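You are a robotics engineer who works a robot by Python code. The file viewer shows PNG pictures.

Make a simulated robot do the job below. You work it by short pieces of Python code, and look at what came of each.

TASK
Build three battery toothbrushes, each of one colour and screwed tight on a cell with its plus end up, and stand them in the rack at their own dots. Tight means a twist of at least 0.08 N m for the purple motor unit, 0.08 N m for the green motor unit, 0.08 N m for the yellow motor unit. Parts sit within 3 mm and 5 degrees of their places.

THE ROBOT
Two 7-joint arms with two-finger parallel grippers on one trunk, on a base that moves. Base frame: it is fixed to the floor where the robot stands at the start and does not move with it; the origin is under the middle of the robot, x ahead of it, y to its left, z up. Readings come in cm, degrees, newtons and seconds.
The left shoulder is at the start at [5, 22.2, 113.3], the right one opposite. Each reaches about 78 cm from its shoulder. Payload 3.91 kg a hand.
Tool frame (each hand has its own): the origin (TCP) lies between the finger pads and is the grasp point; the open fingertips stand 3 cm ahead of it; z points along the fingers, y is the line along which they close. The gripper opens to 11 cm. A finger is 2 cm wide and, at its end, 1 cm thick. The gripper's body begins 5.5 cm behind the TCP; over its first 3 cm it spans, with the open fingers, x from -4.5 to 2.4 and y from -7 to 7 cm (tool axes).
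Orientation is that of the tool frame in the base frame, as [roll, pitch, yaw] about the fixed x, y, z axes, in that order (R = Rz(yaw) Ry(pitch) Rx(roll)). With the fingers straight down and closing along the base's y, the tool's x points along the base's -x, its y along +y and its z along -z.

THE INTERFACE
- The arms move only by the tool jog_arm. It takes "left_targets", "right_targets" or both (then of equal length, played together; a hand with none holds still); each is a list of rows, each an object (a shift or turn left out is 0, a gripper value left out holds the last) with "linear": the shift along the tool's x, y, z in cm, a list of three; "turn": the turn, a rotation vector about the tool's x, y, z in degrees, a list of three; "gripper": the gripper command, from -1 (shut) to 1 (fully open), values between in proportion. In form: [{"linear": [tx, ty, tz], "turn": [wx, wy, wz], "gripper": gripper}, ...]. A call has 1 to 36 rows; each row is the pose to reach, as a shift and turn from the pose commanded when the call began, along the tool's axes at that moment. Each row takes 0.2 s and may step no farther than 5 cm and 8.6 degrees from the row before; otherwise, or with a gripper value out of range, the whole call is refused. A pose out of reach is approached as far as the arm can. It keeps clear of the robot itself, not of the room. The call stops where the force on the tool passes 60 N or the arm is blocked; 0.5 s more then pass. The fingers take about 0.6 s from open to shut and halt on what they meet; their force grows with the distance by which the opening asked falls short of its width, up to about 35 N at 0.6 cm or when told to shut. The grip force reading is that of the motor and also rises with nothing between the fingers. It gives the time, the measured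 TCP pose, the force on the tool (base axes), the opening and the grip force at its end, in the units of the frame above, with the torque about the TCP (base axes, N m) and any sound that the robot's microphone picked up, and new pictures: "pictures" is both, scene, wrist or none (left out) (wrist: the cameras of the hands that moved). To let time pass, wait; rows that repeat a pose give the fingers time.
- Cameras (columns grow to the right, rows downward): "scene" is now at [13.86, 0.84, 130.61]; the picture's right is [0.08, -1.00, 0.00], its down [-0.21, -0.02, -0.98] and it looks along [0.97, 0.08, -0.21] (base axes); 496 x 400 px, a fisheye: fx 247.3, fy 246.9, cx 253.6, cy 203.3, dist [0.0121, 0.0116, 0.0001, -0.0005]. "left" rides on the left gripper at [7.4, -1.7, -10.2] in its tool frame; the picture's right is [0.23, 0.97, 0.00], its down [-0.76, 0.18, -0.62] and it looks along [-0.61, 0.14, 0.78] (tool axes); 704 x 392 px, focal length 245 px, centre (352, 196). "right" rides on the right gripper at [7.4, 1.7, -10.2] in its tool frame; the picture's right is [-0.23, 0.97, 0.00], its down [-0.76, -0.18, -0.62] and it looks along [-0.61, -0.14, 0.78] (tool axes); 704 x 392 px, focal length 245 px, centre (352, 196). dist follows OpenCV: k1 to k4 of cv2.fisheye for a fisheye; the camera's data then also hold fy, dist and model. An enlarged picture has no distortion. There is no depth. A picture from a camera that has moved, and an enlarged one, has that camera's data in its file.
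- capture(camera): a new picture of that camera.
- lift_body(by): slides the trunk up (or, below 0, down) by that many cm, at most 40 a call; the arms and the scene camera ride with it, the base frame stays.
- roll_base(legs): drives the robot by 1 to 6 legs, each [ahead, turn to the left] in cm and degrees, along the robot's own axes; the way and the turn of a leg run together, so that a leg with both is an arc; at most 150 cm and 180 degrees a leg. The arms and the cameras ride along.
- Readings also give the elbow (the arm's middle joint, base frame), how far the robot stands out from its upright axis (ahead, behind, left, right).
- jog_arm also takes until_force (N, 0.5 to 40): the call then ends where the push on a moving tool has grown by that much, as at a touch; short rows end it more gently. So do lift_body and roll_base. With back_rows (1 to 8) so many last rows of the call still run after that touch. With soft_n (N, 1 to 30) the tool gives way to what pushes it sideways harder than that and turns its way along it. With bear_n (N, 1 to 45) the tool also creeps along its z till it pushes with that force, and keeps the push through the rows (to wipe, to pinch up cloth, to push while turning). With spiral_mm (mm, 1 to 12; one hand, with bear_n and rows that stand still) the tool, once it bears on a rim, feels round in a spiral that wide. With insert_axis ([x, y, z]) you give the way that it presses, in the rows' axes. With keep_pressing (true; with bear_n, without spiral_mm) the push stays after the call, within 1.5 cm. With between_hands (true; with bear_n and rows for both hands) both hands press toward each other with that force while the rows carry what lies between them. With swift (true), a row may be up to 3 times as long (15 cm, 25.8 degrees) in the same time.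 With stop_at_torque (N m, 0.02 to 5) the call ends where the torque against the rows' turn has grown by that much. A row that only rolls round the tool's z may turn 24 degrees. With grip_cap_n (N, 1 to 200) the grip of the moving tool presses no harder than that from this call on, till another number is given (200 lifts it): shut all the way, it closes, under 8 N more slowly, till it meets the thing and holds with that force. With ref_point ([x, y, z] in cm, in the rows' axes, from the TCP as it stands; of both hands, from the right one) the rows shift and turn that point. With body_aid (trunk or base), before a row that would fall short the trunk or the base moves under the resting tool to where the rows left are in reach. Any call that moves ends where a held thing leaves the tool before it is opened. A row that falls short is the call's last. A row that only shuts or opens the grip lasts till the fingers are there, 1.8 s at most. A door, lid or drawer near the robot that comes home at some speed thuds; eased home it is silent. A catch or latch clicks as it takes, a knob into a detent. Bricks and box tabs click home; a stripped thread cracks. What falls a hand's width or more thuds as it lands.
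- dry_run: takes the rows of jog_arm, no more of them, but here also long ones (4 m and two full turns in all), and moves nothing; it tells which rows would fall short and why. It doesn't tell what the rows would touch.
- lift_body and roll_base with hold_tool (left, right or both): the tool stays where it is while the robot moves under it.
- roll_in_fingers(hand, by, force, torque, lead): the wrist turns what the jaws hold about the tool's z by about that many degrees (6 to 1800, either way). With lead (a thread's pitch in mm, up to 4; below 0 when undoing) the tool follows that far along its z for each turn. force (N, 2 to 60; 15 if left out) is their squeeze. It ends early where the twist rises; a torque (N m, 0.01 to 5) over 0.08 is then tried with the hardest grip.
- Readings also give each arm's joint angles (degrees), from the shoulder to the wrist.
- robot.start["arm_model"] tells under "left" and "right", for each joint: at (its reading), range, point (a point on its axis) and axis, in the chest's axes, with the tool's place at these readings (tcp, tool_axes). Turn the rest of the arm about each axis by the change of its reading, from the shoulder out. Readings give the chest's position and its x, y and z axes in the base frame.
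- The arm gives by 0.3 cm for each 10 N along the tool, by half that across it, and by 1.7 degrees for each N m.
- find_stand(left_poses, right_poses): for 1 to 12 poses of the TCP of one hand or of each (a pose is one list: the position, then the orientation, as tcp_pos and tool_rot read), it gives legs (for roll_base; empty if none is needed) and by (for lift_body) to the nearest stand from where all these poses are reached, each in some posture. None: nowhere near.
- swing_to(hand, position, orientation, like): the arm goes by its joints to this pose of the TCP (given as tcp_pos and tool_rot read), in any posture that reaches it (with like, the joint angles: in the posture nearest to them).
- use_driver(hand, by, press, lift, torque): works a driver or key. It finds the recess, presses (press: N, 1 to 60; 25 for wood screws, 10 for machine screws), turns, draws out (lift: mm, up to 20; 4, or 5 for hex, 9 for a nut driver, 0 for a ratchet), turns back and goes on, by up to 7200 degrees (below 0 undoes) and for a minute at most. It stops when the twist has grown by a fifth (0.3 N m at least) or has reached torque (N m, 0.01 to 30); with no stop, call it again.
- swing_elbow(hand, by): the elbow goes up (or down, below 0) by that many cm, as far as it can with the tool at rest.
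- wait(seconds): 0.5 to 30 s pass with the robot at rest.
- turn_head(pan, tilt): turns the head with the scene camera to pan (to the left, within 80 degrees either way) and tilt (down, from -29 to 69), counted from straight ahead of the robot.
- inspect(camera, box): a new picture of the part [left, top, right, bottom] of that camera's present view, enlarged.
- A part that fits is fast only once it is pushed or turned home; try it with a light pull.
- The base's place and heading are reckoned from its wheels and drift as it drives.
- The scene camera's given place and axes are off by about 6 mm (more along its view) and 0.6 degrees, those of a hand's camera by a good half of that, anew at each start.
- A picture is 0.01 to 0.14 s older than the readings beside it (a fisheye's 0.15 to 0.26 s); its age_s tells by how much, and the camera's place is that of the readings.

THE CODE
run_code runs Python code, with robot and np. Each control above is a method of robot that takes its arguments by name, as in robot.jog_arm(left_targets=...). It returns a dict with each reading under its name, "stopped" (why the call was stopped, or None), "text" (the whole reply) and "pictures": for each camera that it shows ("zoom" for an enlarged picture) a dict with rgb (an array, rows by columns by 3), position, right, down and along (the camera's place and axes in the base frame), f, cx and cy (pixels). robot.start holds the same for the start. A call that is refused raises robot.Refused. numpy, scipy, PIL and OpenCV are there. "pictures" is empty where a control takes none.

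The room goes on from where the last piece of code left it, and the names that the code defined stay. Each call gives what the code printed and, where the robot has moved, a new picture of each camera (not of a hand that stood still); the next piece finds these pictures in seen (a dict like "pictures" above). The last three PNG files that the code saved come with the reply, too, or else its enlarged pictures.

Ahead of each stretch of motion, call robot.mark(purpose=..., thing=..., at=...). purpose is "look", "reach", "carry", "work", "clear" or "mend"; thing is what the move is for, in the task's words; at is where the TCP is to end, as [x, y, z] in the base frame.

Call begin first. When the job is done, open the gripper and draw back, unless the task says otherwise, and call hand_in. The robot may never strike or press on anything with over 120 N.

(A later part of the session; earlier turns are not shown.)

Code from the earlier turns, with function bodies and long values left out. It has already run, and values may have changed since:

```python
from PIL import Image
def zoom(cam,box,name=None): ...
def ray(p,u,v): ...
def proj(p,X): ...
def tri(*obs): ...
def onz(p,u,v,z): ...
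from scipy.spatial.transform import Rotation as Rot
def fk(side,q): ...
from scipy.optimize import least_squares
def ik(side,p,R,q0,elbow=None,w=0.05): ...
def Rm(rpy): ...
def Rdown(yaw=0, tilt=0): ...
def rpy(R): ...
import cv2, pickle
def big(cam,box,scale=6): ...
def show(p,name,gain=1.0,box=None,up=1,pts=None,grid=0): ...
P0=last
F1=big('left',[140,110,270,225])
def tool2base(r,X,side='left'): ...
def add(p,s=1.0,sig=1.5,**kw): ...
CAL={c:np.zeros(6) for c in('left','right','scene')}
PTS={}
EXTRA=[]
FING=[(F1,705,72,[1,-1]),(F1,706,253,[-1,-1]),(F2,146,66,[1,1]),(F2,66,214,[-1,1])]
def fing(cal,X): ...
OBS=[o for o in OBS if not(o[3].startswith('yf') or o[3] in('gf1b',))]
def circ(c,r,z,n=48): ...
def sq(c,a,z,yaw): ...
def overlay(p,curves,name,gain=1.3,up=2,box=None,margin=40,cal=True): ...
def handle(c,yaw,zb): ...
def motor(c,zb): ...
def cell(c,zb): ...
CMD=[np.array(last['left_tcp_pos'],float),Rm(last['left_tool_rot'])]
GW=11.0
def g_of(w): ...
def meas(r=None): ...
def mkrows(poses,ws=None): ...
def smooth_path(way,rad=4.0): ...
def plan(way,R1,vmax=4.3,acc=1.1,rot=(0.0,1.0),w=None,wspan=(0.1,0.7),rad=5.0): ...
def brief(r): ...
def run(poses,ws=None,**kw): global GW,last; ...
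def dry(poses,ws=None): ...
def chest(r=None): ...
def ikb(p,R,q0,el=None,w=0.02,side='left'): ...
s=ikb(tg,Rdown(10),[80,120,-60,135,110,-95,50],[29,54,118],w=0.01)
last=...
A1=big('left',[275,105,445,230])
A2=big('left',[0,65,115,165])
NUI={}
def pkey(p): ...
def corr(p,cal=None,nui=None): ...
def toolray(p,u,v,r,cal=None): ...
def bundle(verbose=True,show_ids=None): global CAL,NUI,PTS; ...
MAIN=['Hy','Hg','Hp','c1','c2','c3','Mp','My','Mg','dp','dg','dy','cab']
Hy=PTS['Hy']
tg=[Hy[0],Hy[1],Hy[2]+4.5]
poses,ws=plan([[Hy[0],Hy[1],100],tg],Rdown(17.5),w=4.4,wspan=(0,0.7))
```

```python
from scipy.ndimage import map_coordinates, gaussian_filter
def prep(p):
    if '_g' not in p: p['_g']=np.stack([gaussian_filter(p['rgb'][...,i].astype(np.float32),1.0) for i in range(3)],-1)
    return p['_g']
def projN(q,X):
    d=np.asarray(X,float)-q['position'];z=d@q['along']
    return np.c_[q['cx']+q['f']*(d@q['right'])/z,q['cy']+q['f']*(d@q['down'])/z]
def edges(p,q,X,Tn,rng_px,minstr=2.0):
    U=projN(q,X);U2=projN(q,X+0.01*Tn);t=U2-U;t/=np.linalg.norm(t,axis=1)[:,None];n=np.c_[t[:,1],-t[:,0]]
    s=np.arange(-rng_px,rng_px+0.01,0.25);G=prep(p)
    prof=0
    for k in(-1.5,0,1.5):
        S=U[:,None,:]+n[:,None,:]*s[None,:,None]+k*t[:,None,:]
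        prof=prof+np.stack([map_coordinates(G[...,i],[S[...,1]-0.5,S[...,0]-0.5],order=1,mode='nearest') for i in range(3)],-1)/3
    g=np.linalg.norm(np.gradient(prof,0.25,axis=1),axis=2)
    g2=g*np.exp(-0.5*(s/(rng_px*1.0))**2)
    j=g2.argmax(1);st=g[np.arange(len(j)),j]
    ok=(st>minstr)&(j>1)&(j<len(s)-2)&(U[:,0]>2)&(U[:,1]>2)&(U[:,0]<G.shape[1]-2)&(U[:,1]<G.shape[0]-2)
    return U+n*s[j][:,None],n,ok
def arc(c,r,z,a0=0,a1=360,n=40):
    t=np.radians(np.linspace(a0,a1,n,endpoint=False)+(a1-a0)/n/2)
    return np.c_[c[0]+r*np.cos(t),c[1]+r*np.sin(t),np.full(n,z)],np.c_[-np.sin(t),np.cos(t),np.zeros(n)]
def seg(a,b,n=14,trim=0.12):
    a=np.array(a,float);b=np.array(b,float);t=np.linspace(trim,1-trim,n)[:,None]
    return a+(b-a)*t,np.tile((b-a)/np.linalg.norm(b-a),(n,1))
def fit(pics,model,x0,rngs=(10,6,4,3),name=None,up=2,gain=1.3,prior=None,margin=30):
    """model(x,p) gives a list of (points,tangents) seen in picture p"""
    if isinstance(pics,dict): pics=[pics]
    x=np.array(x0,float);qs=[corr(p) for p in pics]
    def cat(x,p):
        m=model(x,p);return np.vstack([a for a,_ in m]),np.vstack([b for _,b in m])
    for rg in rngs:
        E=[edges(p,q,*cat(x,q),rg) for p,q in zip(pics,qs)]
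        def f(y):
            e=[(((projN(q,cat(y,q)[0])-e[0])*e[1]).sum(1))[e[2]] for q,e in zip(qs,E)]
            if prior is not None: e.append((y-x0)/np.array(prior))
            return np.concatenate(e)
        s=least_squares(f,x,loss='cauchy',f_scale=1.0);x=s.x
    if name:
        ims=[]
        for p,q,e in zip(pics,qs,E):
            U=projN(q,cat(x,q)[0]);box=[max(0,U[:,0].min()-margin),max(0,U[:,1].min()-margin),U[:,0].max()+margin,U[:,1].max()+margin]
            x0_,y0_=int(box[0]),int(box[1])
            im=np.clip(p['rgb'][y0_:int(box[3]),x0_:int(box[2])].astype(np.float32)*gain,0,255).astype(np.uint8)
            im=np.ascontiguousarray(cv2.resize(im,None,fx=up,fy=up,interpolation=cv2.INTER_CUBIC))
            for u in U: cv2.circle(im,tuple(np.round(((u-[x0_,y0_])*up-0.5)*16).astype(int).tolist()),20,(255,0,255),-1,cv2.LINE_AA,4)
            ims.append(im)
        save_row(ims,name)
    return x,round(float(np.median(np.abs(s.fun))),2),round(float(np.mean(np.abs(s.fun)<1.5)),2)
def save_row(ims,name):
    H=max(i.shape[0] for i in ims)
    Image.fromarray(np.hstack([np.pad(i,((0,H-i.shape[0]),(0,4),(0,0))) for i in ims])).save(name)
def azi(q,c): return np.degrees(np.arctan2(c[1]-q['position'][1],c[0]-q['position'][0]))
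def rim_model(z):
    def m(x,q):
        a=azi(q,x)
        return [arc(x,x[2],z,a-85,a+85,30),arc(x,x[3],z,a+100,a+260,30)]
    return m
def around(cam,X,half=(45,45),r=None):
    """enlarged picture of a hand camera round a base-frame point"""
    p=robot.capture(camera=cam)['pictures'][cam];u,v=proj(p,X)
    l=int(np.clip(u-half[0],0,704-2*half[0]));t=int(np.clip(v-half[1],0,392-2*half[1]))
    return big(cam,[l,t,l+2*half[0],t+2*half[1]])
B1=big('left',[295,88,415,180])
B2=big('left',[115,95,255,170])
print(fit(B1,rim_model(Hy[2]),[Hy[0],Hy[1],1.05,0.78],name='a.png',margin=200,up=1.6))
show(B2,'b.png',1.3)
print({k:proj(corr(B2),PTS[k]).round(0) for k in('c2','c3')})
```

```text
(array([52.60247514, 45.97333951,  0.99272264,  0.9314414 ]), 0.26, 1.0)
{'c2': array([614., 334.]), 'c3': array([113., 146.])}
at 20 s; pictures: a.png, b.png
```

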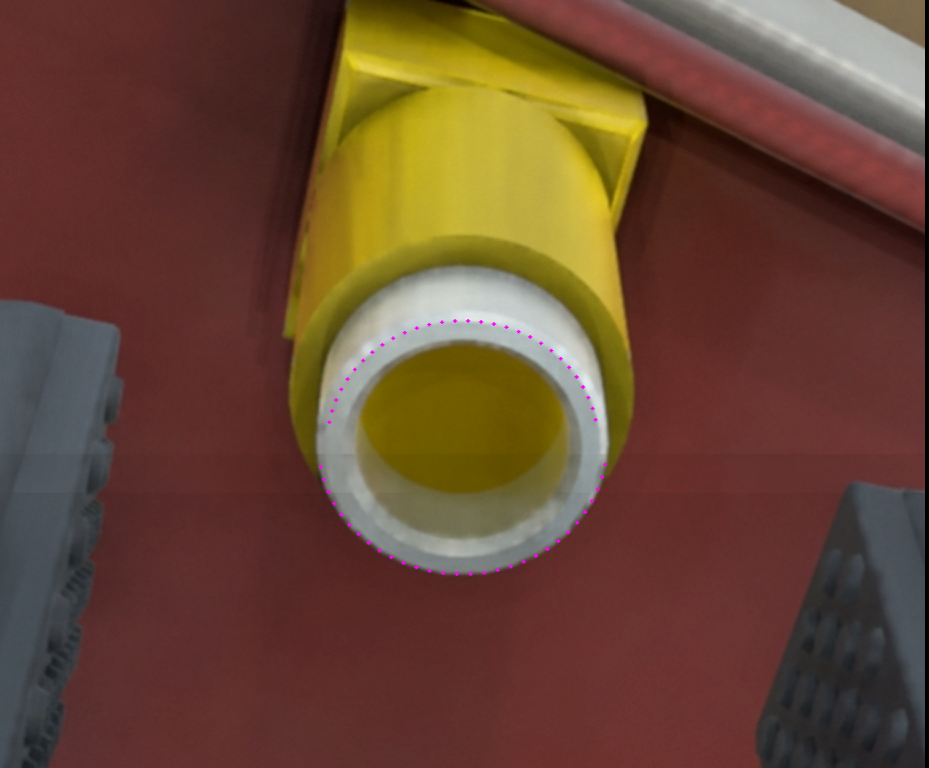

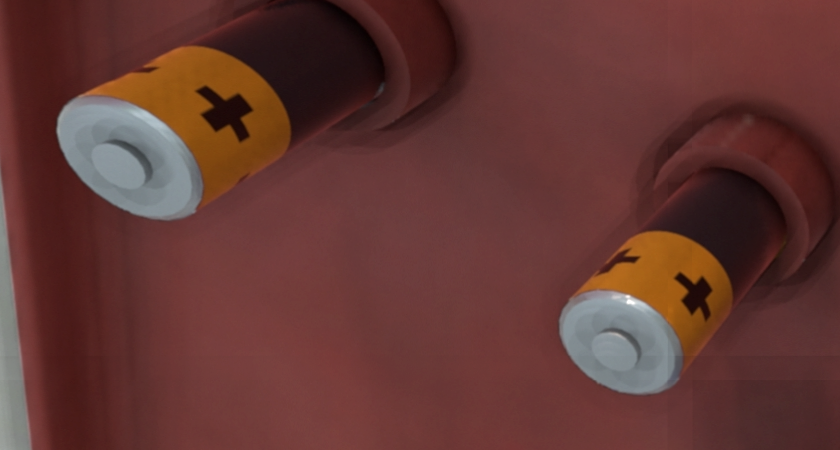

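```python
def rimfit(p,c,z,name=None,rngs=(8,5,3,3),**kw):
    x,a,b=fit(p,rim_model(z),[c[0],c[1],1.0,0.76],rngs=rngs,name=name,**kw)
    return x,a,b
def addfit(p,k,X,sig=0.8):
    u,v=proj(corr(p),X);OBS.append((p,u,v,k,sig))
x,a,b=rimfit(B1,[52.56,45.96],Hy[2],'a.png');print(x,a,b);addfit(B1,'Hy',[x[0],x[1],Hy[2]])
add(B2,1,1.5,c2=(620,343),c3=(129,158))
bundle(show_ids=MAIN)
Hy=PTS['Hy']
def foot_model(c,zt):
    def m(x,q):
        S=sq(c,x[1],zt+x[2],x[0])  # corners: 0 back-left,1 front-left,2 front-right,3 back-right
        return [seg(S[1],S[2],20,0.05)]
    return m
cB=corr(B1)
overlay(B1,[sq(Hy,2.4,Hy[2]-4.0,17.5),sq(Hy,2.4,Hy[2]-5.8,17.5),circ(Hy,1.2,Hy[2]-0.7),circ(Hy,1.0,Hy[2])],'b.png',up=2.2)
```

```text
[52.60946587 45.97500503  0.98827805  0.80829917] 0.29 1.0
rms 0.6
left [-0.18  0.09  0.03 -0.31 -0.12  0.33] [0.04 0.07 0.14 0.14 0.11 0.11]
right [ 0.18  0.12  0.1   0.02  0.19 -0.01] [0.19 0.17 0.2  0.23 0.19 0.14]
scene [-0.37  0.15 -0.78  0.02  0.2   0.23] [0.16 0.19 0.16 0.21 0.16 0.12]
Hg [60.01 57.9  90.27] [0.15 0.13 0.2 ]
Hp [61.44 42.28 90.27] [0.14 0.07 0.2 ]
Hy [52.62 46.   90.27] [0.11 0.07 0.2 ]
Mg [68.38 59.69 93.33] [0.18 0.16 0.21]
Mp [69.1  49.3  93.34] [0.17 0.12 0.21]
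My [68.73 54.49 93.34] [0.17 0.14 0.21]
c1 [57.98 43.31 89.3 ] [0.11 0.06 0.17]
c2 [58.34 38.1  89.3 ] [0.11 0.05 0.17]
c3 [58.7  32.91 89.29] [0.11 0.05 0.17]
cab [73.11 50.99 91.66] [0.2  0.17 0.23]
dg [66.21 -1.67 85.87] [0.15 0.1  0.17]
dp [66.31  5.84 85.87] [0.14 0.08 0.17]
dy [66.1  -9.19 85.86] [0.16 0.12 0.17]
nui [np.float64(0.01), np.float64(0.02), np.float64(0.02)] [np.float64(0.09), np.float64(0.05), np.float64(0.11)]
outlier left Hy [-0.8  3.5]
at 20 s; pictures: a.png, b.png
```

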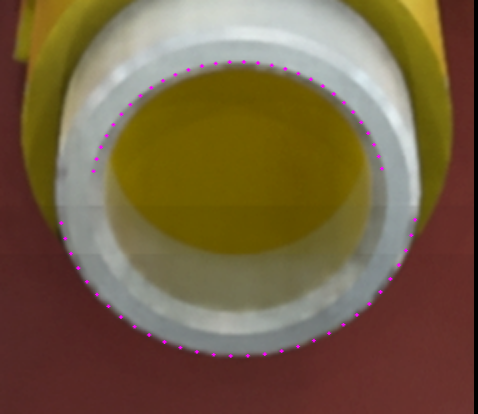

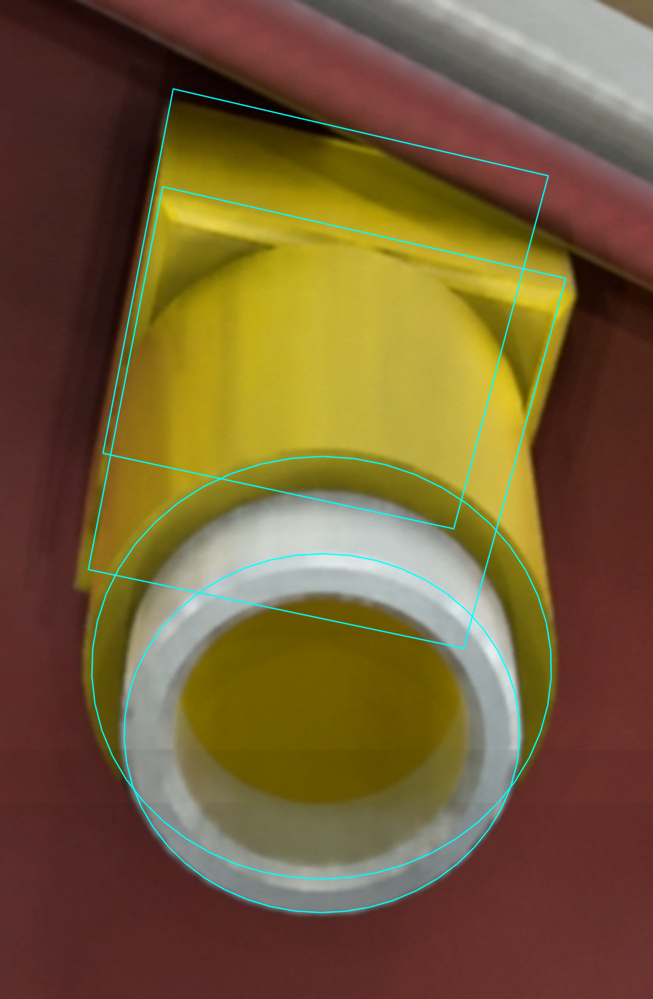

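```python
def rim2(z,ro=1.0,ri=0.76):
    def m(x,q):
        a=azi(q,x)
        return [arc(x,ro,z-0.03,a-80,a+80,30),arc(x,ri,z-0.03,a+110,a+250,30)]
    return m
def cell2(z,r=0.69):
    def m(x,q):
        a=azi(q,x)
        return [arc(x,r,z-0.03,a-85,a+85,24),arc(x,r+0.01,z-0.1,a+110,a+250,24)]
    return m
import itertools
new=[];ims=[]
for o in OBS:
    p,u,v,k,sg=o
    if k[0]=='H' or k in('c1','c2','c3'):
        z=PTS[k][2];c0=onz(corr(p),u,v,z)
        rg=(5,3,2.5) if p['cam']=='left' else (3,2,2)
        x,a,b=fit(p,(rim2 if k[0]=='H' else cell2)(z),c0[:2],rngs=rg,name='t.png',up=2,margin=12)
        im=np.array(Image.open('t.png'));ims.append(cv2.resize(im,(int(im.shape[1]*200/im.shape[0]),200)))
        uu,vv=proj(corr(p),[x[0],x[1],z]);print(p['cam'],k,np.round([uu-u,vv-v],1),a,b)
        new.append((p,uu,vv,k,0.8 if p['cam']=='left' else 0.6))
    else: new.append(o)
rows=[np.hstack(ims[i:i+7]) for i in range(0,len(ims),7)];W=max(r_.shape[1] for r_ in rows)
Image.fromarray(np.vstack([np.pad(r_,((0,0),(0,W-r_.shape[1]),(0,0))) for r_ in rows])).save('a.png')
import os;os.remove('t.png')
OBS_old=OBS;OBS=new;bundle(show_ids=MAIN)
```

```text
left Hy [1.2 3.5] 0.44 1.0
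left Hg [ 1.3 -3.1] 0.43 0.83
left Hp [ 3.1 -3.1] 0.53 0.94
left c1 [-0.2  1. ] 0.03 1.0
left c2 [-0.2  0.9] 0.2 1.0
left c3 [-0.2  0.2] 0.23 1.0
scene Hg [-0.8  0.2] 0.24 1.0
scene Hy [0.6 0.7] 0.22 1.0
scene Hp [-0.6  0.9] 0.21 1.0
scene c1 [-0.   0.8] 0.27 1.0
scene c2 [-0.8  1.1] 0.13 1.0
scene Hp [-0.5  1.4] 0.23 1.0
scene c1 [ 2.  -1.3] 0.54 0.97
scene c2 [-1.   1.6] 0.17 0.98
scene c3 [0.5 0.1] 0.25 1.0
right c3 [-2.9  0.4] 0.18 1.0
left Hy [0.9 1.7] 0.58 1.0
left Hp [0.2 2.3] 0.44 1.0
left c1 [ 0.  -1.5] 0.21 1.0
left c2 [-0.7 -2. ] 0.23 1.0
left c3 [ 0.5 -1.7] 0.04 1.0
left Hy [0.  0.6] 0.46 1.0
left c2 [-0.9  3.7] 0.48 1.0
left c3 [-2.6  3.9] 0.47 1.0
rms 0.9
left [-0.17  0.09  0.05 -0.31 -0.15  0.34] [0.04 0.07 0.14 0.13 0.1  0.11]
right [ 0.19  0.14  0.12  0.1   0.2  -0.08] [0.18 0.16 0.2  0.22 0.18 0.12]
scene [-0.2  -0.14 -0.76 -0.27  0.05  0.28] [0.14 0.17 0.15 0.19 0.13 0.11]
Hg [59.95 57.91 90.23] [0.13 0.11 0.18]
Hp [61.51 42.33 90.22] [0.13 0.06 0.18]
Hy [52.64 46.01 90.22] [0.1  0.07 0.18]
Mg [68.38 59.69 93.31] [0.17 0.15 0.2 ]
Mp [69.11 49.3  93.31] [0.15 0.11 0.2 ]
My [68.74 54.48 93.31] [0.16 0.13 0.2 ]
c1 [57.99 43.28 89.31] [0.1  0.06 0.16]
c2 [58.34 38.09 89.31] [0.1  0.05 0.16]
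c3 [58.71 32.9  89.31] [0.1  0.05 0.16]
cab [73.11 50.98 91.63] [0.19 0.16 0.22]
dg [66.23 -1.68 85.85] [0.15 0.09 0.17]
dp [66.33  5.83 85.85] [0.14 0.08 0.17]
dy [66.14 -9.2  85.85] [0.16 0.11 0.17]
nui [np.float64(0.01), np.float64(0.05), np.float64(0.03)] [np.float64(0.07), np.float64(0.06), np.float64(0.06)]
outlier left Hp [-0.6  7.7]
outlier scene Hg [-0.6  1.9]
outlier scene c1 [-1.   2.1]
at 20 s; pictures: a.png
```

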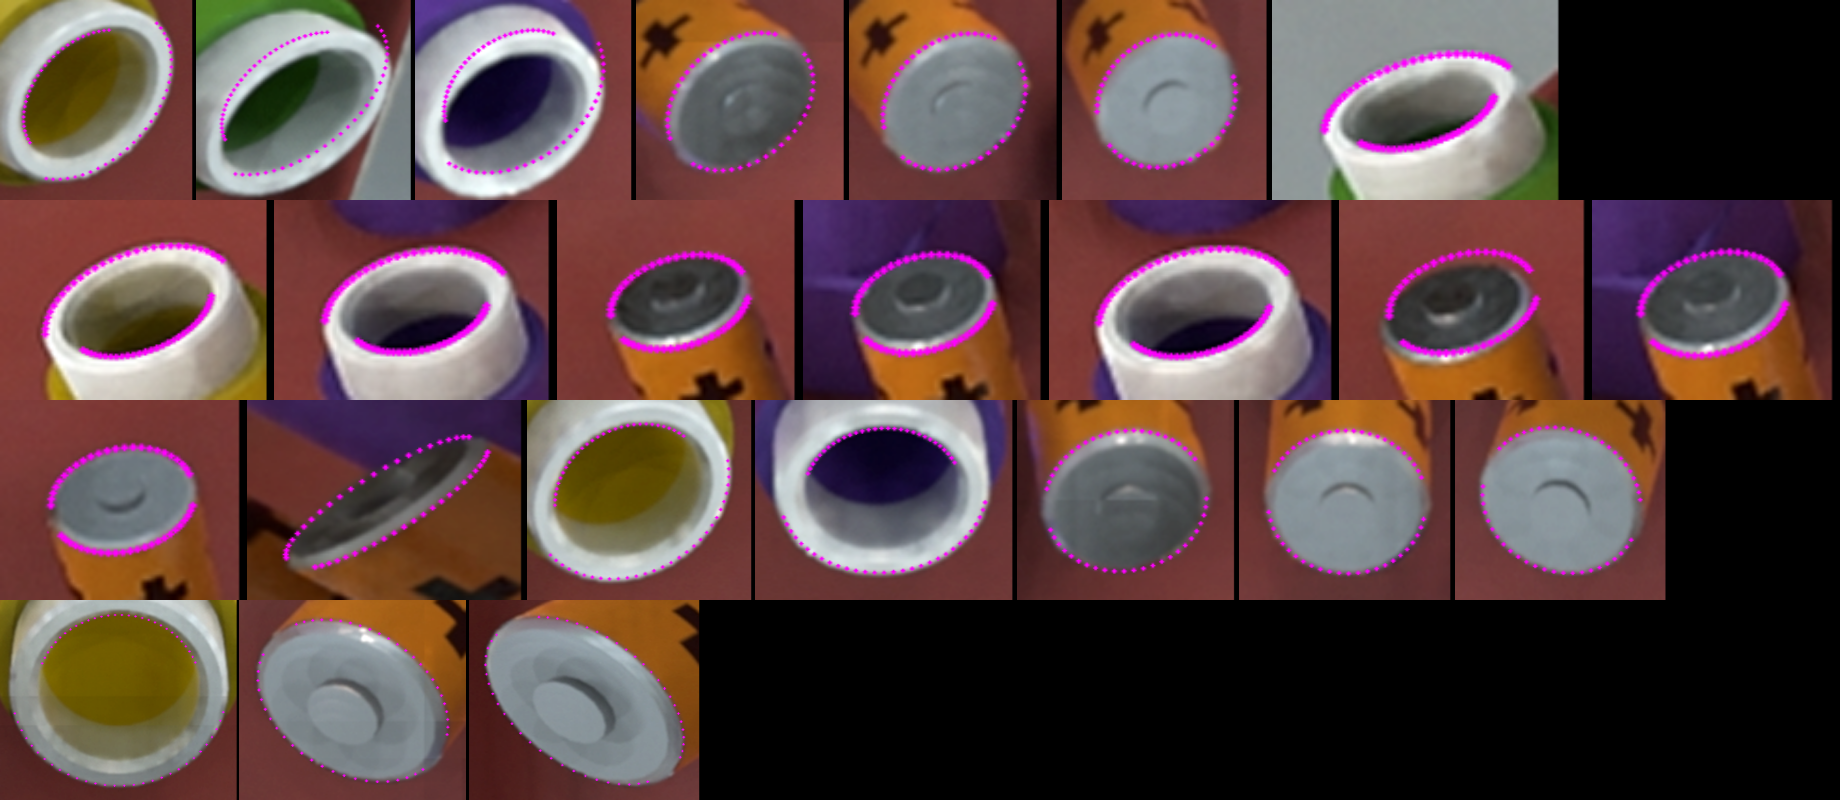

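```python
def coarse(p,model,x0,span=0.35,step=0.035):
    q=corr(p);G=prep(p)
    if '_d' not in p: p['_d']=[np.gradient(G[...,i]) for i in range(3)]
    best=(-1,None)
    m=model(np.array(x0,float),q);X=np.vstack([a for a,_ in m]);T=np.vstack([b for _,b in m])
    U=projN(q,X);t=projN(q,X+0.01*T)-U;t/=np.linalg.norm(t,axis=1)[:,None];n=np.c_[t[:,1],-t[:,0]]
    for dx in np.arange(-span,span+1e-6,step):
        for dy in np.arange(-span,span+1e-6,step):
            U=projN(q,X+[dx,dy,0]);cc=[U[:,1]-0.5,U[:,0]-0.5]
            g=np.sqrt(sum((map_coordinates(d[1],cc,order=1)*n[:,0]+map_coordinates(d[0],cc,order=1)*n[:,1])**2 for d in p['_d']))
            sc=np.sqrt(g).sum()
            if sc>best[0]: best=(sc,(dx,dy))
    x=np.array(x0,float);x[:2]+=best[1];return x
def thumb(name='t.png',h=200):
    im=np.array(Image.open(name));os.remove(name);return cv2.resize(im,(int(im.shape[1]*h/im.shape[0]),h))
def sheet(ims,name,n=7):
    rows=[np.hstack(ims[i:i+n]) for i in range(0,len(ims),n)];W=max(r_.shape[1] for r_ in rows)
    Image.fromarray(np.vstack([np.pad(r_,((0,0),(0,W-r_.shape[1]),(0,0))) for r_ in rows])).save(name)
new=[];ims=[]
for o in OBS_old:
    p,u,v,k,sg=o
    if k[0]=='H' or k in('c1','c2','c3'):
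        z=PTS[k][2];c0=onz(corr(p),u,v,z);md=(rim2 if k[0]=='H' else cell2)(z)
        x,a,b=fit(p,md,coarse(p,md,c0[:2],0.25),rngs=(3,2.5) if p['cam']=='left' else (2,1.5),name='t.png',up=2,margin=12)
        ims.append(thumb())
        uu,vv=proj(corr(p),[x[0],x[1],z])
        new.append((p,uu,vv,k,0.8 if p['cam']=='left' else 0.6))
    else: new.append(o)
sheet(ims,'a.png');OBS=new;bundle(show_ids=MAIN)
```

```text
rms 0.49
left [-0.18  0.08  0.04 -0.35 -0.14  0.32] [0.04 0.06 0.14 0.13 0.1  0.11]
right [ 0.24  0.16  0.13  0.17  0.18 -0.09] [0.19 0.16 0.2  0.22 0.18 0.12]
scene [-0.28 -0.04 -0.76 -0.13  0.15  0.28] [0.13 0.16 0.15 0.17 0.13 0.11]
Hg [60.2  58.06 90.18] [0.13 0.11 0.18]
Hp [61.6  42.36 90.18] [0.12 0.06 0.18]
Hy [52.67 46.03 90.18] [0.1  0.06 0.18]
Mg [68.38 59.67 93.34] [0.16 0.15 0.19]
Mp [69.11 49.29 93.34] [0.15 0.11 0.19]
My [68.74 54.47 93.34] [0.16 0.13 0.19]
c1 [58.   43.28 89.31] [0.1  0.06 0.16]
c2 [58.36 38.09 89.31] [0.1  0.05 0.16]
c3 [58.73 32.9  89.31] [0.1  0.05 0.16]
cab [73.12 50.98 91.66] [0.19 0.16 0.22]
dg [66.27 -1.7  85.85] [0.15 0.09 0.17]
dp [66.36  5.82 85.85] [0.14 0.08 0.17]
dy [66.16 -9.22 85.85] [0.16 0.11 0.17]
nui [np.float64(0.01), np.float64(0.05), np.float64(0.03)] [np.float64(0.07), np.float64(0.06), np.float64(0.05)]
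at 20 s; pictures: a.png
```

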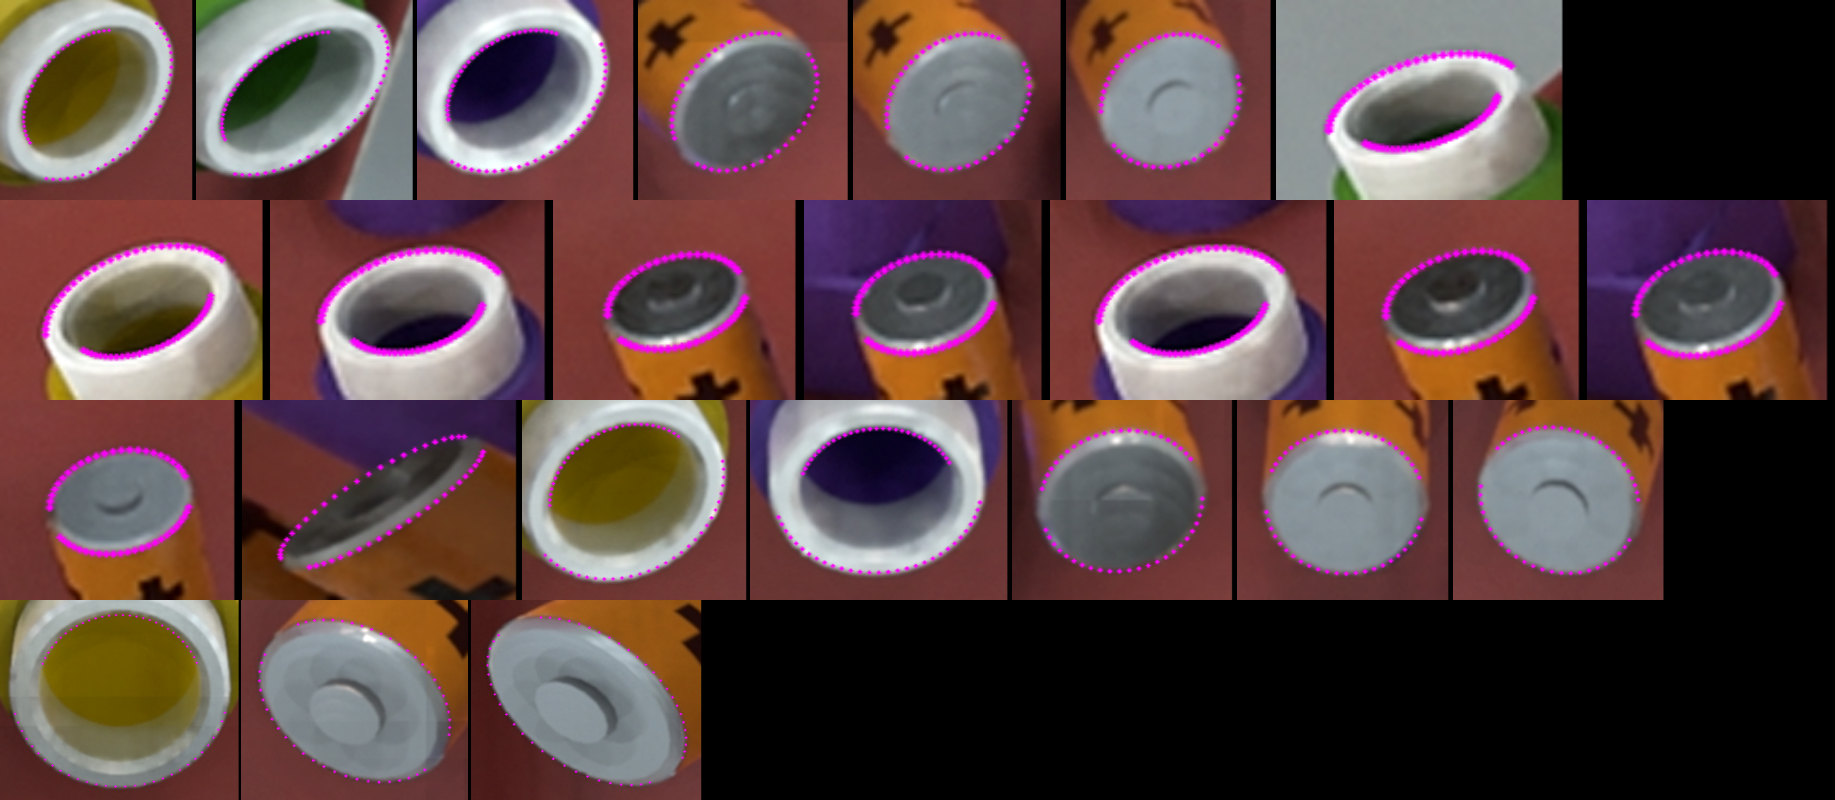

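```python
Hy=PTS['Hy']
def footfit(p,c,ztop,yaw,name):
    def m(x,q):
        S=sq(c,2.48,ztop,x[0]);a,t=seg(S[1],S[2],24,0.06)
        return [(a+np.array([x[1],0,0]),t)]
    return fit(p,m,[yaw,0.0],rngs=(8,5,3),name=name,up=3)
overlay(B1,[sq(Hy,2.48,Hy[2]-3.9,18),sq(Hy,2.48,Hy[2]-5.7,18),circ(Hy,1.24,Hy[2]-0.7),circ(Hy,1.0,Hy[2])],'a.png',up=2.2)
def bias():
    p,R=meas();return p-CMD[0]
def goto(way,R,comp=True,**kw):
    b=bias() if comp else 0
    rk={k:kw.pop(k) for k in list(kw) if k in('until_force','grip_cap_n','back_rows')}
    poses,ws=plan([np.array(w,float)-b for w in way],R,**kw)
    return run(poses,ws,**rk)
r=goto([[Hy[0],Hy[1],Hy[2]-0.2]],Rdown(18),acc=0.8)
B3=big('left',[290,120,420,235]);show(B3,'b.png',1.3)
x,a,b=fit(B3,rim2(Hy[2]),coarse(B3,rim2(Hy[2]),Hy[:2]),rngs=(4,3),name='c.png');print(x,a,b)
```

```text
t 21.0 stop None | pos [52.8  45.93 89.97] rot [-179.9, 0.0, -162.2] | d cmd [ 0.14  0.03 -0.  ] [-0.1  -0.03 -0.2 ] | F [0.8, -0.2, -0.1] M [0.0, 0.01, 0.01] | w 4.4 gf 0.2 | q [70.5, 127.0, -89.7, 127.1, 90.2, -70.7, 40.5] el [26.94, 54.55, 118.43] chest [18.44, 6.86, 112.93]
   >> left joints allow a turn about the tool's z of: [210.0, -130.0]
[52.67281593 46.08791259] 0.69 0.87
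at 21 s; pictures: scene, left, a.png, b.png, c.png
```

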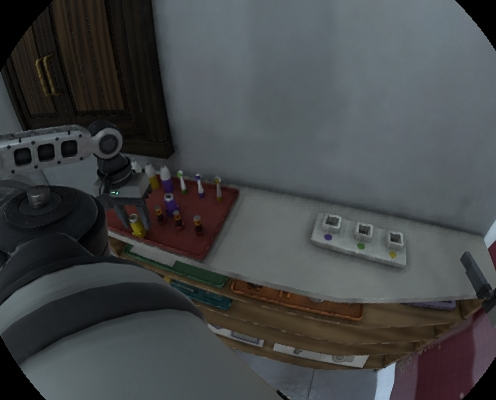

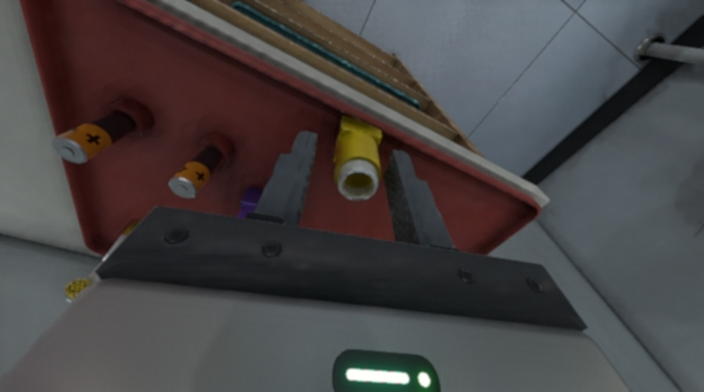

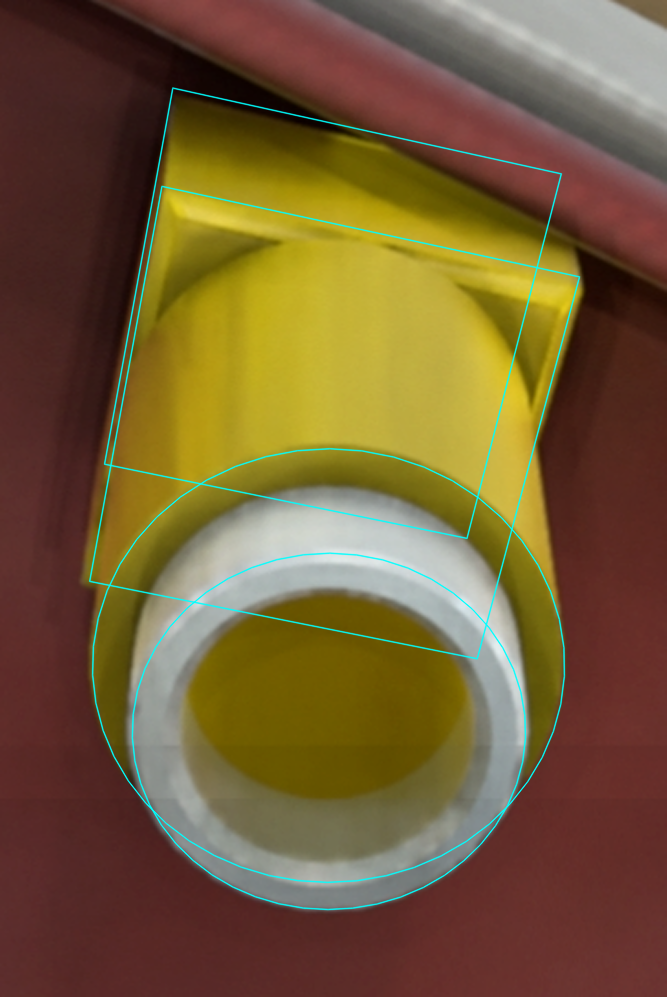

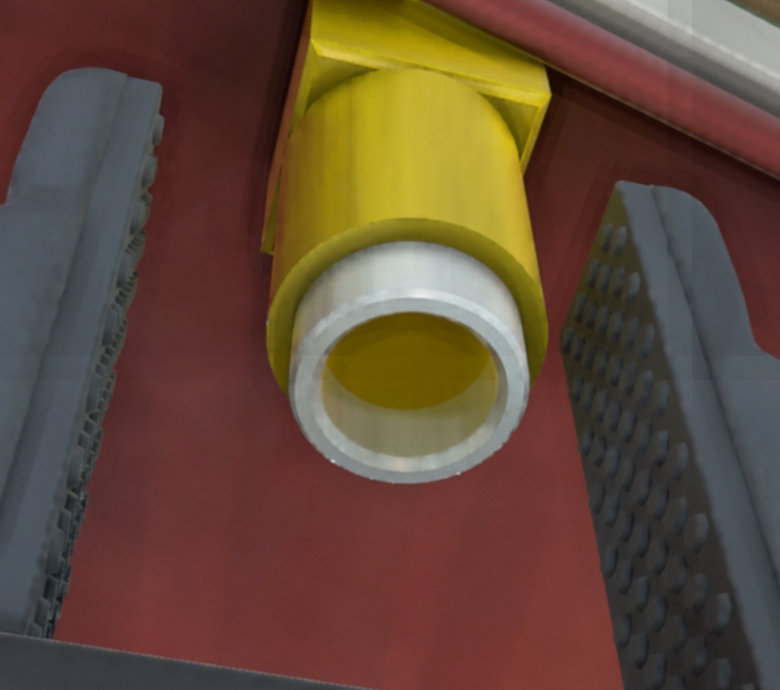

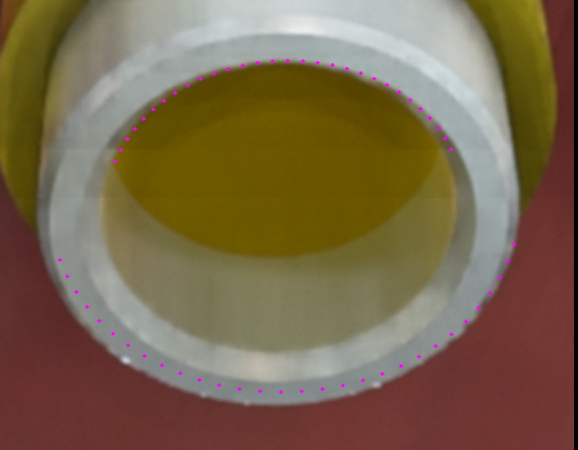

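```python
print(last['text'])
def rim3(x,q):
    a=azi(q,x)
    return [arc(x,x[2],Hy[2]-0.07,a-85,a+85,40),arc(x,x[3],Hy[2]-0.07,a+100,a+260,40)]
print(fit(B3,rim3,[52.7,46.07,1.04,0.77],rngs=(6,4,3),name='a.png'))
print(fit(B1,rim3,[52.7,46.05,1.04,0.77],rngs=(6,4,3),name='b.png'))
```

```text
clock: 21.0
left_tcp_pos: [52.8, 45.93, 89.97]
left_tool_rot: [-179.9, 0.0, -162.2]
left_ft_force: [0.8, -0.2, -0.1]
left_moment: [0.0, 0.01, 0.01]
left_gripper_width: 4.4
left_grip_force: 0.2
left_joint angles: [70.5, 127.0, -89.7, 127.1, 90.2, -70.7, 40.5]
left_elbow: [26.94, 54.55, 118.43]
right_tcp_pos: [57.47, -24.66, 98.38]
right_tool_rot: [179.4, -82.9, 16.2]
right_ft_force: [0.1, -0.1, 0.3]
right_moment: [0.02, 0.0, -0.01]
right_gripper_width: 10.99
right_grip_force: 0.0
right_joint angles: [13.3, 46.0, -23.5, 123.7, 42.5, -25.9, -172.3]
right_elbow: [12.64, -37.15, 92.6]
left joints allow a turn about the tool's z of: [210.0, -130.0]
trunk travel left (down, up): [-37.5, 10.8]
robot x, y, heading: [18.22, 6.91, -22.5]
stands out: [54.7, 29.3, 54.9, 50.4]
chest position: [18.44, 6.86, 112.93]
chest axes: [[0.9239, -0.3826, 0.0], [0.3826, 0.9239, 0.0], [0.0, 0.0, 1.0]]
head pan, tilt: [43.9, 41.9]
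(array([52.78440463, 46.1256984 ,  0.99789217,  0.84468155]), 0.22, 0.97)
(array([52.67425487, 46.02682365,  1.03237347,  0.75045059]), 0.24, 0.91)
at 21 s; pictures: a.png, b.png
```

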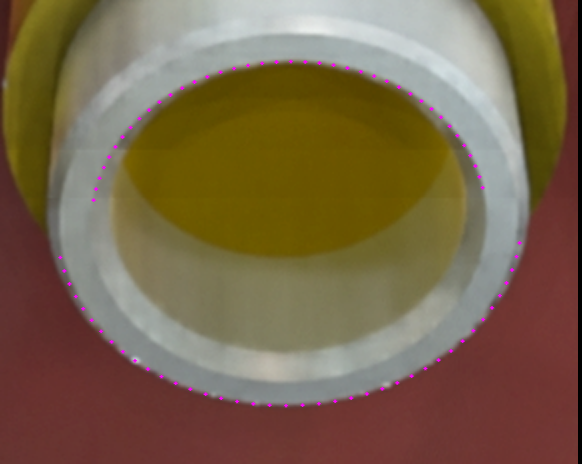

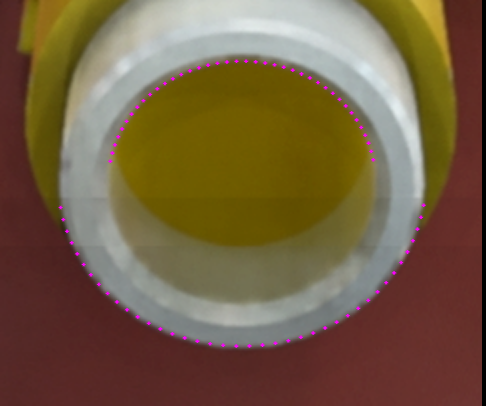

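```python
def elev(q,c,z): return np.degrees(np.arctan2(q['position'][2]-z,np.hypot(c[0]-q['position'][0],c[1]-q['position'][1])))
def rim2(z):
    def m(x,q):
        a=azi(q,x)
        if elev(q,x,z)>45: return [arc(x,1.04,z-0.05,a-80,a+80,30),arc(x,0.755,z-0.09,a+110,a+250,30)]
        return [arc(x,0.99,z,a-45,a+45,16),arc(x,1.04,z-0.05,a+50,a+85,7),arc(x,1.04,z-0.05,a-85,a-50,7),arc(x,0.845,z,a+135,a+225,16),arc(x,0.755,z-0.09,a+100,a+130,6),arc(x,0.755,z-0.09,a+230,a+260,6)]
    return m
def sight(p,k,md,c0,z,span=0.25,sig=None,name='t.png',addit=True):
    x,a,b=fit(p,md,coarse(p,md,c0[:2],span,min(0.035,span/7)),rngs=(3,2.5) if p['cam']!='scene' else (2,1.5),name=name,up=2,margin=15)
    uu,vv=proj(corr(p),[x[0],x[1],z])
    if addit: OBS.append((p,uu,vv,k,sig or (0.6 if p['cam']=='scene' else 0.9)))
    return x.round(3),a,b
old=[o for o in OBS if o[3][0]=='H'];OBS=[o for o in OBS if o[3][0]!='H'];ims=[]
for p,u,v,k,sg in old+[(B3,0,0,'Hy',1)]:
    print(k,sight(p,k,rim2(PTS[k][2]),PTS[k],PTS[k][2],0.2));ims.append(thumb())
B4=big('left',[45,110,225,205])
for k in('c2','c3'): print(k,sight(B4,k,cell2(PTS[k][2]),PTS[k],PTS[k][2],0.2,sig=1.5));ims.append(thumb())
sheet(ims,'a.png');bundle(show_ids=MAIN)
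def intool(X,r=None):
    p,R=meas(r);return (R.T@(np.array(X,float)-p)).round(3)
print('Hy in tool',intool(PTS['Hy']))
```

```text
Hy (array([52.666, 46.016]), 0.37, 1.0)
Hg (array([60.22, 58.07]), 0.49, 1.0)
Hp (array([61.602, 42.36 ]), 0.25, 1.0)
Hg (array([60.18 , 58.079]), 0.12, 1.0)
Hy (array([52.662, 46.035]), 0.21, 1.0)
Hp (array([61.595, 42.348]), 0.23, 1.0)
Hp (array([61.604, 42.365]), 0.23, 1.0)
Hy (array([52.647, 46.04 ]), 0.17, 1.0)
Hp (array([61.609, 42.368]), 0.24, 1.0)
Hy (array([52.649, 46.021]), 0.48, 0.95)
Hy (array([52.724, 46.083]), 0.52, 0.97)
c2 (array([58.5, 38.1]), 0.33, 1.0)
c3 (array([58.889, 32.86 ]), 0.46, 0.98)
rms 0.49
left [-0.19  0.06 -0.   -0.44 -0.09  0.32] [0.04 0.06 0.14 0.12 0.1  0.11]
right [ 0.21  0.09  0.15  0.17  0.11 -0.12] [0.18 0.16 0.2  0.21 0.17 0.12]
scene [-0.31 -0.03 -0.77 -0.05  0.13  0.24] [0.13 0.16 0.15 0.17 0.13 0.11]
Hg [60.15 58.06 90.28] [0.11 0.09 0.16]
Hp [61.56 42.37 90.28] [0.11 0.06 0.16]
Hy [52.62 46.01 90.28] [0.09 0.06 0.16]
Mg [68.33 59.68 93.44] [0.15 0.14 0.18]
Mp [69.06 49.31 93.44] [0.14 0.11 0.18]
My [68.68 54.48 93.44] [0.15 0.12 0.18]
c1 [57.96 43.29 89.4 ] [0.09 0.05 0.15]
c2 [58.34 38.1  89.41] [0.09 0.04 0.15]
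c3 [58.71 32.92 89.4 ] [0.09 0.04 0.15]
cab [73.07 51.   91.76] [0.18 0.16 0.21]
dg [66.29 -1.64 85.92] [0.14 0.08 0.16]
dp [66.38  5.87 85.92] [0.13 0.07 0.16]
dy [66.19 -9.16 85.92] [0.15 0.1  0.16]
nui [np.float64(0.01), np.float64(0.03), np.float64(0.04), np.float64(0.03)] [np.float64(0.09), np.float64(0.08), np.float64(0.05), np.float64(0.07)]
Hy in tool [ 0.143  0.128 -0.314]
at 21 s; pictures: a.png
```

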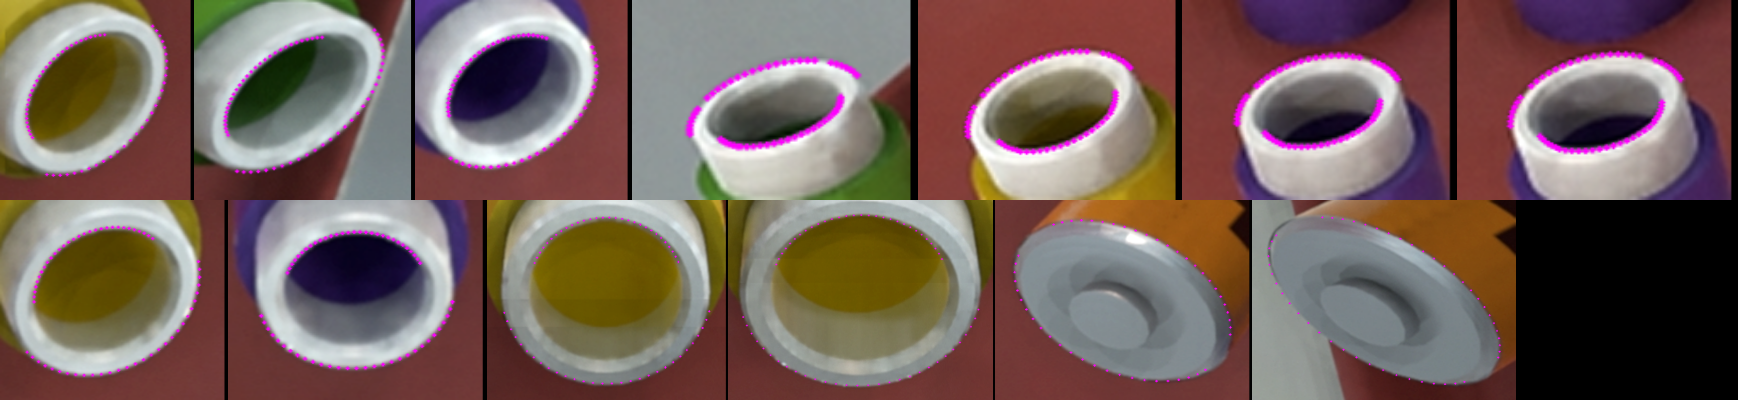

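```python
def grip(w,shift=(0,0,0),cap=None,R=None):
    p=CMD[0]+np.array(shift,float);R=CMD[1] if R is None else R
    kw={} if cap is None else {'grip_cap_n':cap}
    if np.linalg.norm(shift)>0 or R is not CMD[1]: return run([(p,R),(p,R)],[None if w<GW else w,w],**kw)
    return run([(p,R)],[w],**kw)
p,R=meas();d=PTS['Hy']-p;d[2]=0
r=grip(0,d,cap=25)
def held_rim(zt,name='a.png',x0=(0,0)):
    """rim of the held handle in the tool frame; zt = its height over the TCP"""
    p,R=meas();B=big('left',[290,120,420,235])
    c=p+R@np.array([x0[0],x0[1],-zt]);md=rim2(c[2])
    x,a,b=fit(B,md,coarse(B,md,c[:2],0.3),rngs=(4,3),name=name,up=1.5,margin=260)
    t=intool([x[0],x[1],c[2]]);print('held rim',t,a,b);return t,B
zt=PTS['Hy'][2]-meas()[0][2]
tY,B5=held_rim(zt)
```

```text
t 22.3 stop None | pos [52.48 45.97 90.  ] rot [180.0, 0.0, -162.2] | d cmd [-0.01 -0.01  0.03] [ 0.   0.  -0.2] | F [0.2, 0.5, 0.2] M [0.01, -0.04, 0.01] | w 2.4 gf 22.0 | q [70.4, 127.5, -89.7, 127.4, 90.2, -70.6, 40.3] el [26.48, 54.57, 118.48] chest [18.44, 6.86, 112.92]
   >> left joints allow a turn about the tool's z of: [210.0, -130.0]
held rim [-0.146 -0.131 -0.284] 0.36 0.91
at 22 s; pictures: scene, left, a.png
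```

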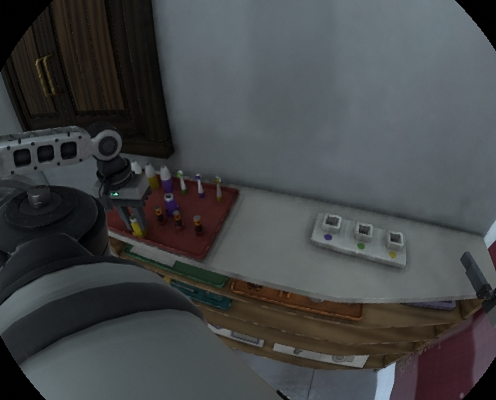

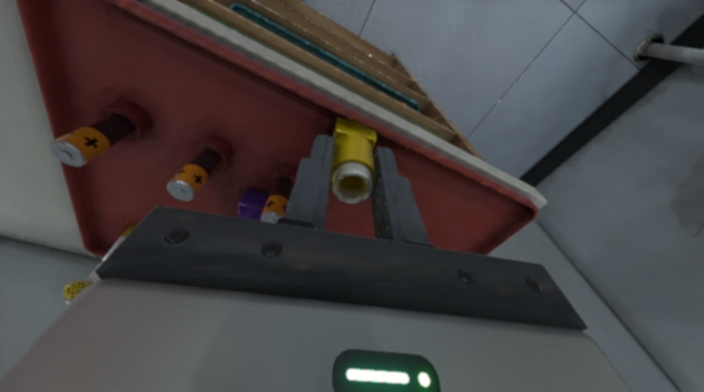

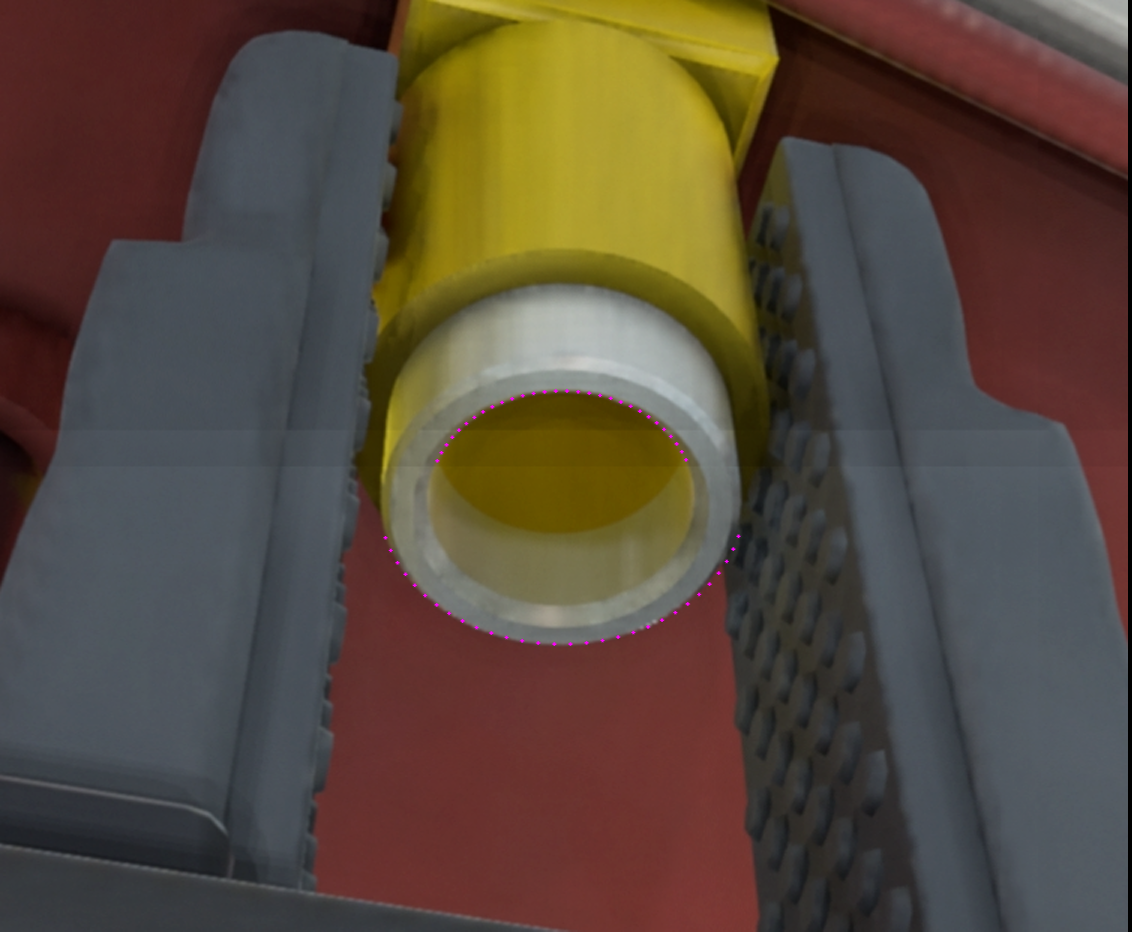

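```python
def tp(p,u,v,z,r=None):
    # tool-frame point on the plane z, straight from the camera mount
    r=r or last
    o,d=toolray(p,u,v,r);return (o+d*(z-o[2])/d[2]).round(3)
show(B5,'a.png',1.5,box=[80,0,700,420],up=2)
for p,u,v,s in FING: print(tp(p,u,v,3,P0))
class _R(dict): pass
rB3={'left_tcp_pos':[52.8,45.93,89.97],'left_tool_rot':[-179.9,0,-162.2]}
for u,v in[(161,84),(617,181),(561,340)]: print(tp(B3,u,v,3,rB3))
def mount(p,r):
    P,R=meas(r);return (R.T@(p['position']-P)).round(2),(R.T@p['along']).round(4),(R.T@p['right']).round(4)
print(mount(F1,P0),mount(B3,rB3),mount(B5,last))
```

```text
[ 1.012 -5.6    3.   ]
[-0.915 -5.619  3.   ]
[0.998 5.62  3.   ]
[-0.948  5.611  3.   ]
[ 0.798 -2.423  3.   ]
[0.79 2.21 3.  ]
[-1.195  2.249  3.   ]
(array([  7.45,  -1.53, -10.07]), array([-0.6067,  0.1407,  0.7823]), array([0.2266, 0.974 , 0.0006])) (array([  7.31,  -1.65, -10.24]), array([-0.6071,  0.1423,  0.7819]), array([0.2298, 0.9732, 0.0013])) (array([  7.29,  -1.66, -10.19]), array([-0.6073,  0.1408,  0.7818]), array([0.2273, 0.9738, 0.0013]))
at 22 s; pictures: a.png
```

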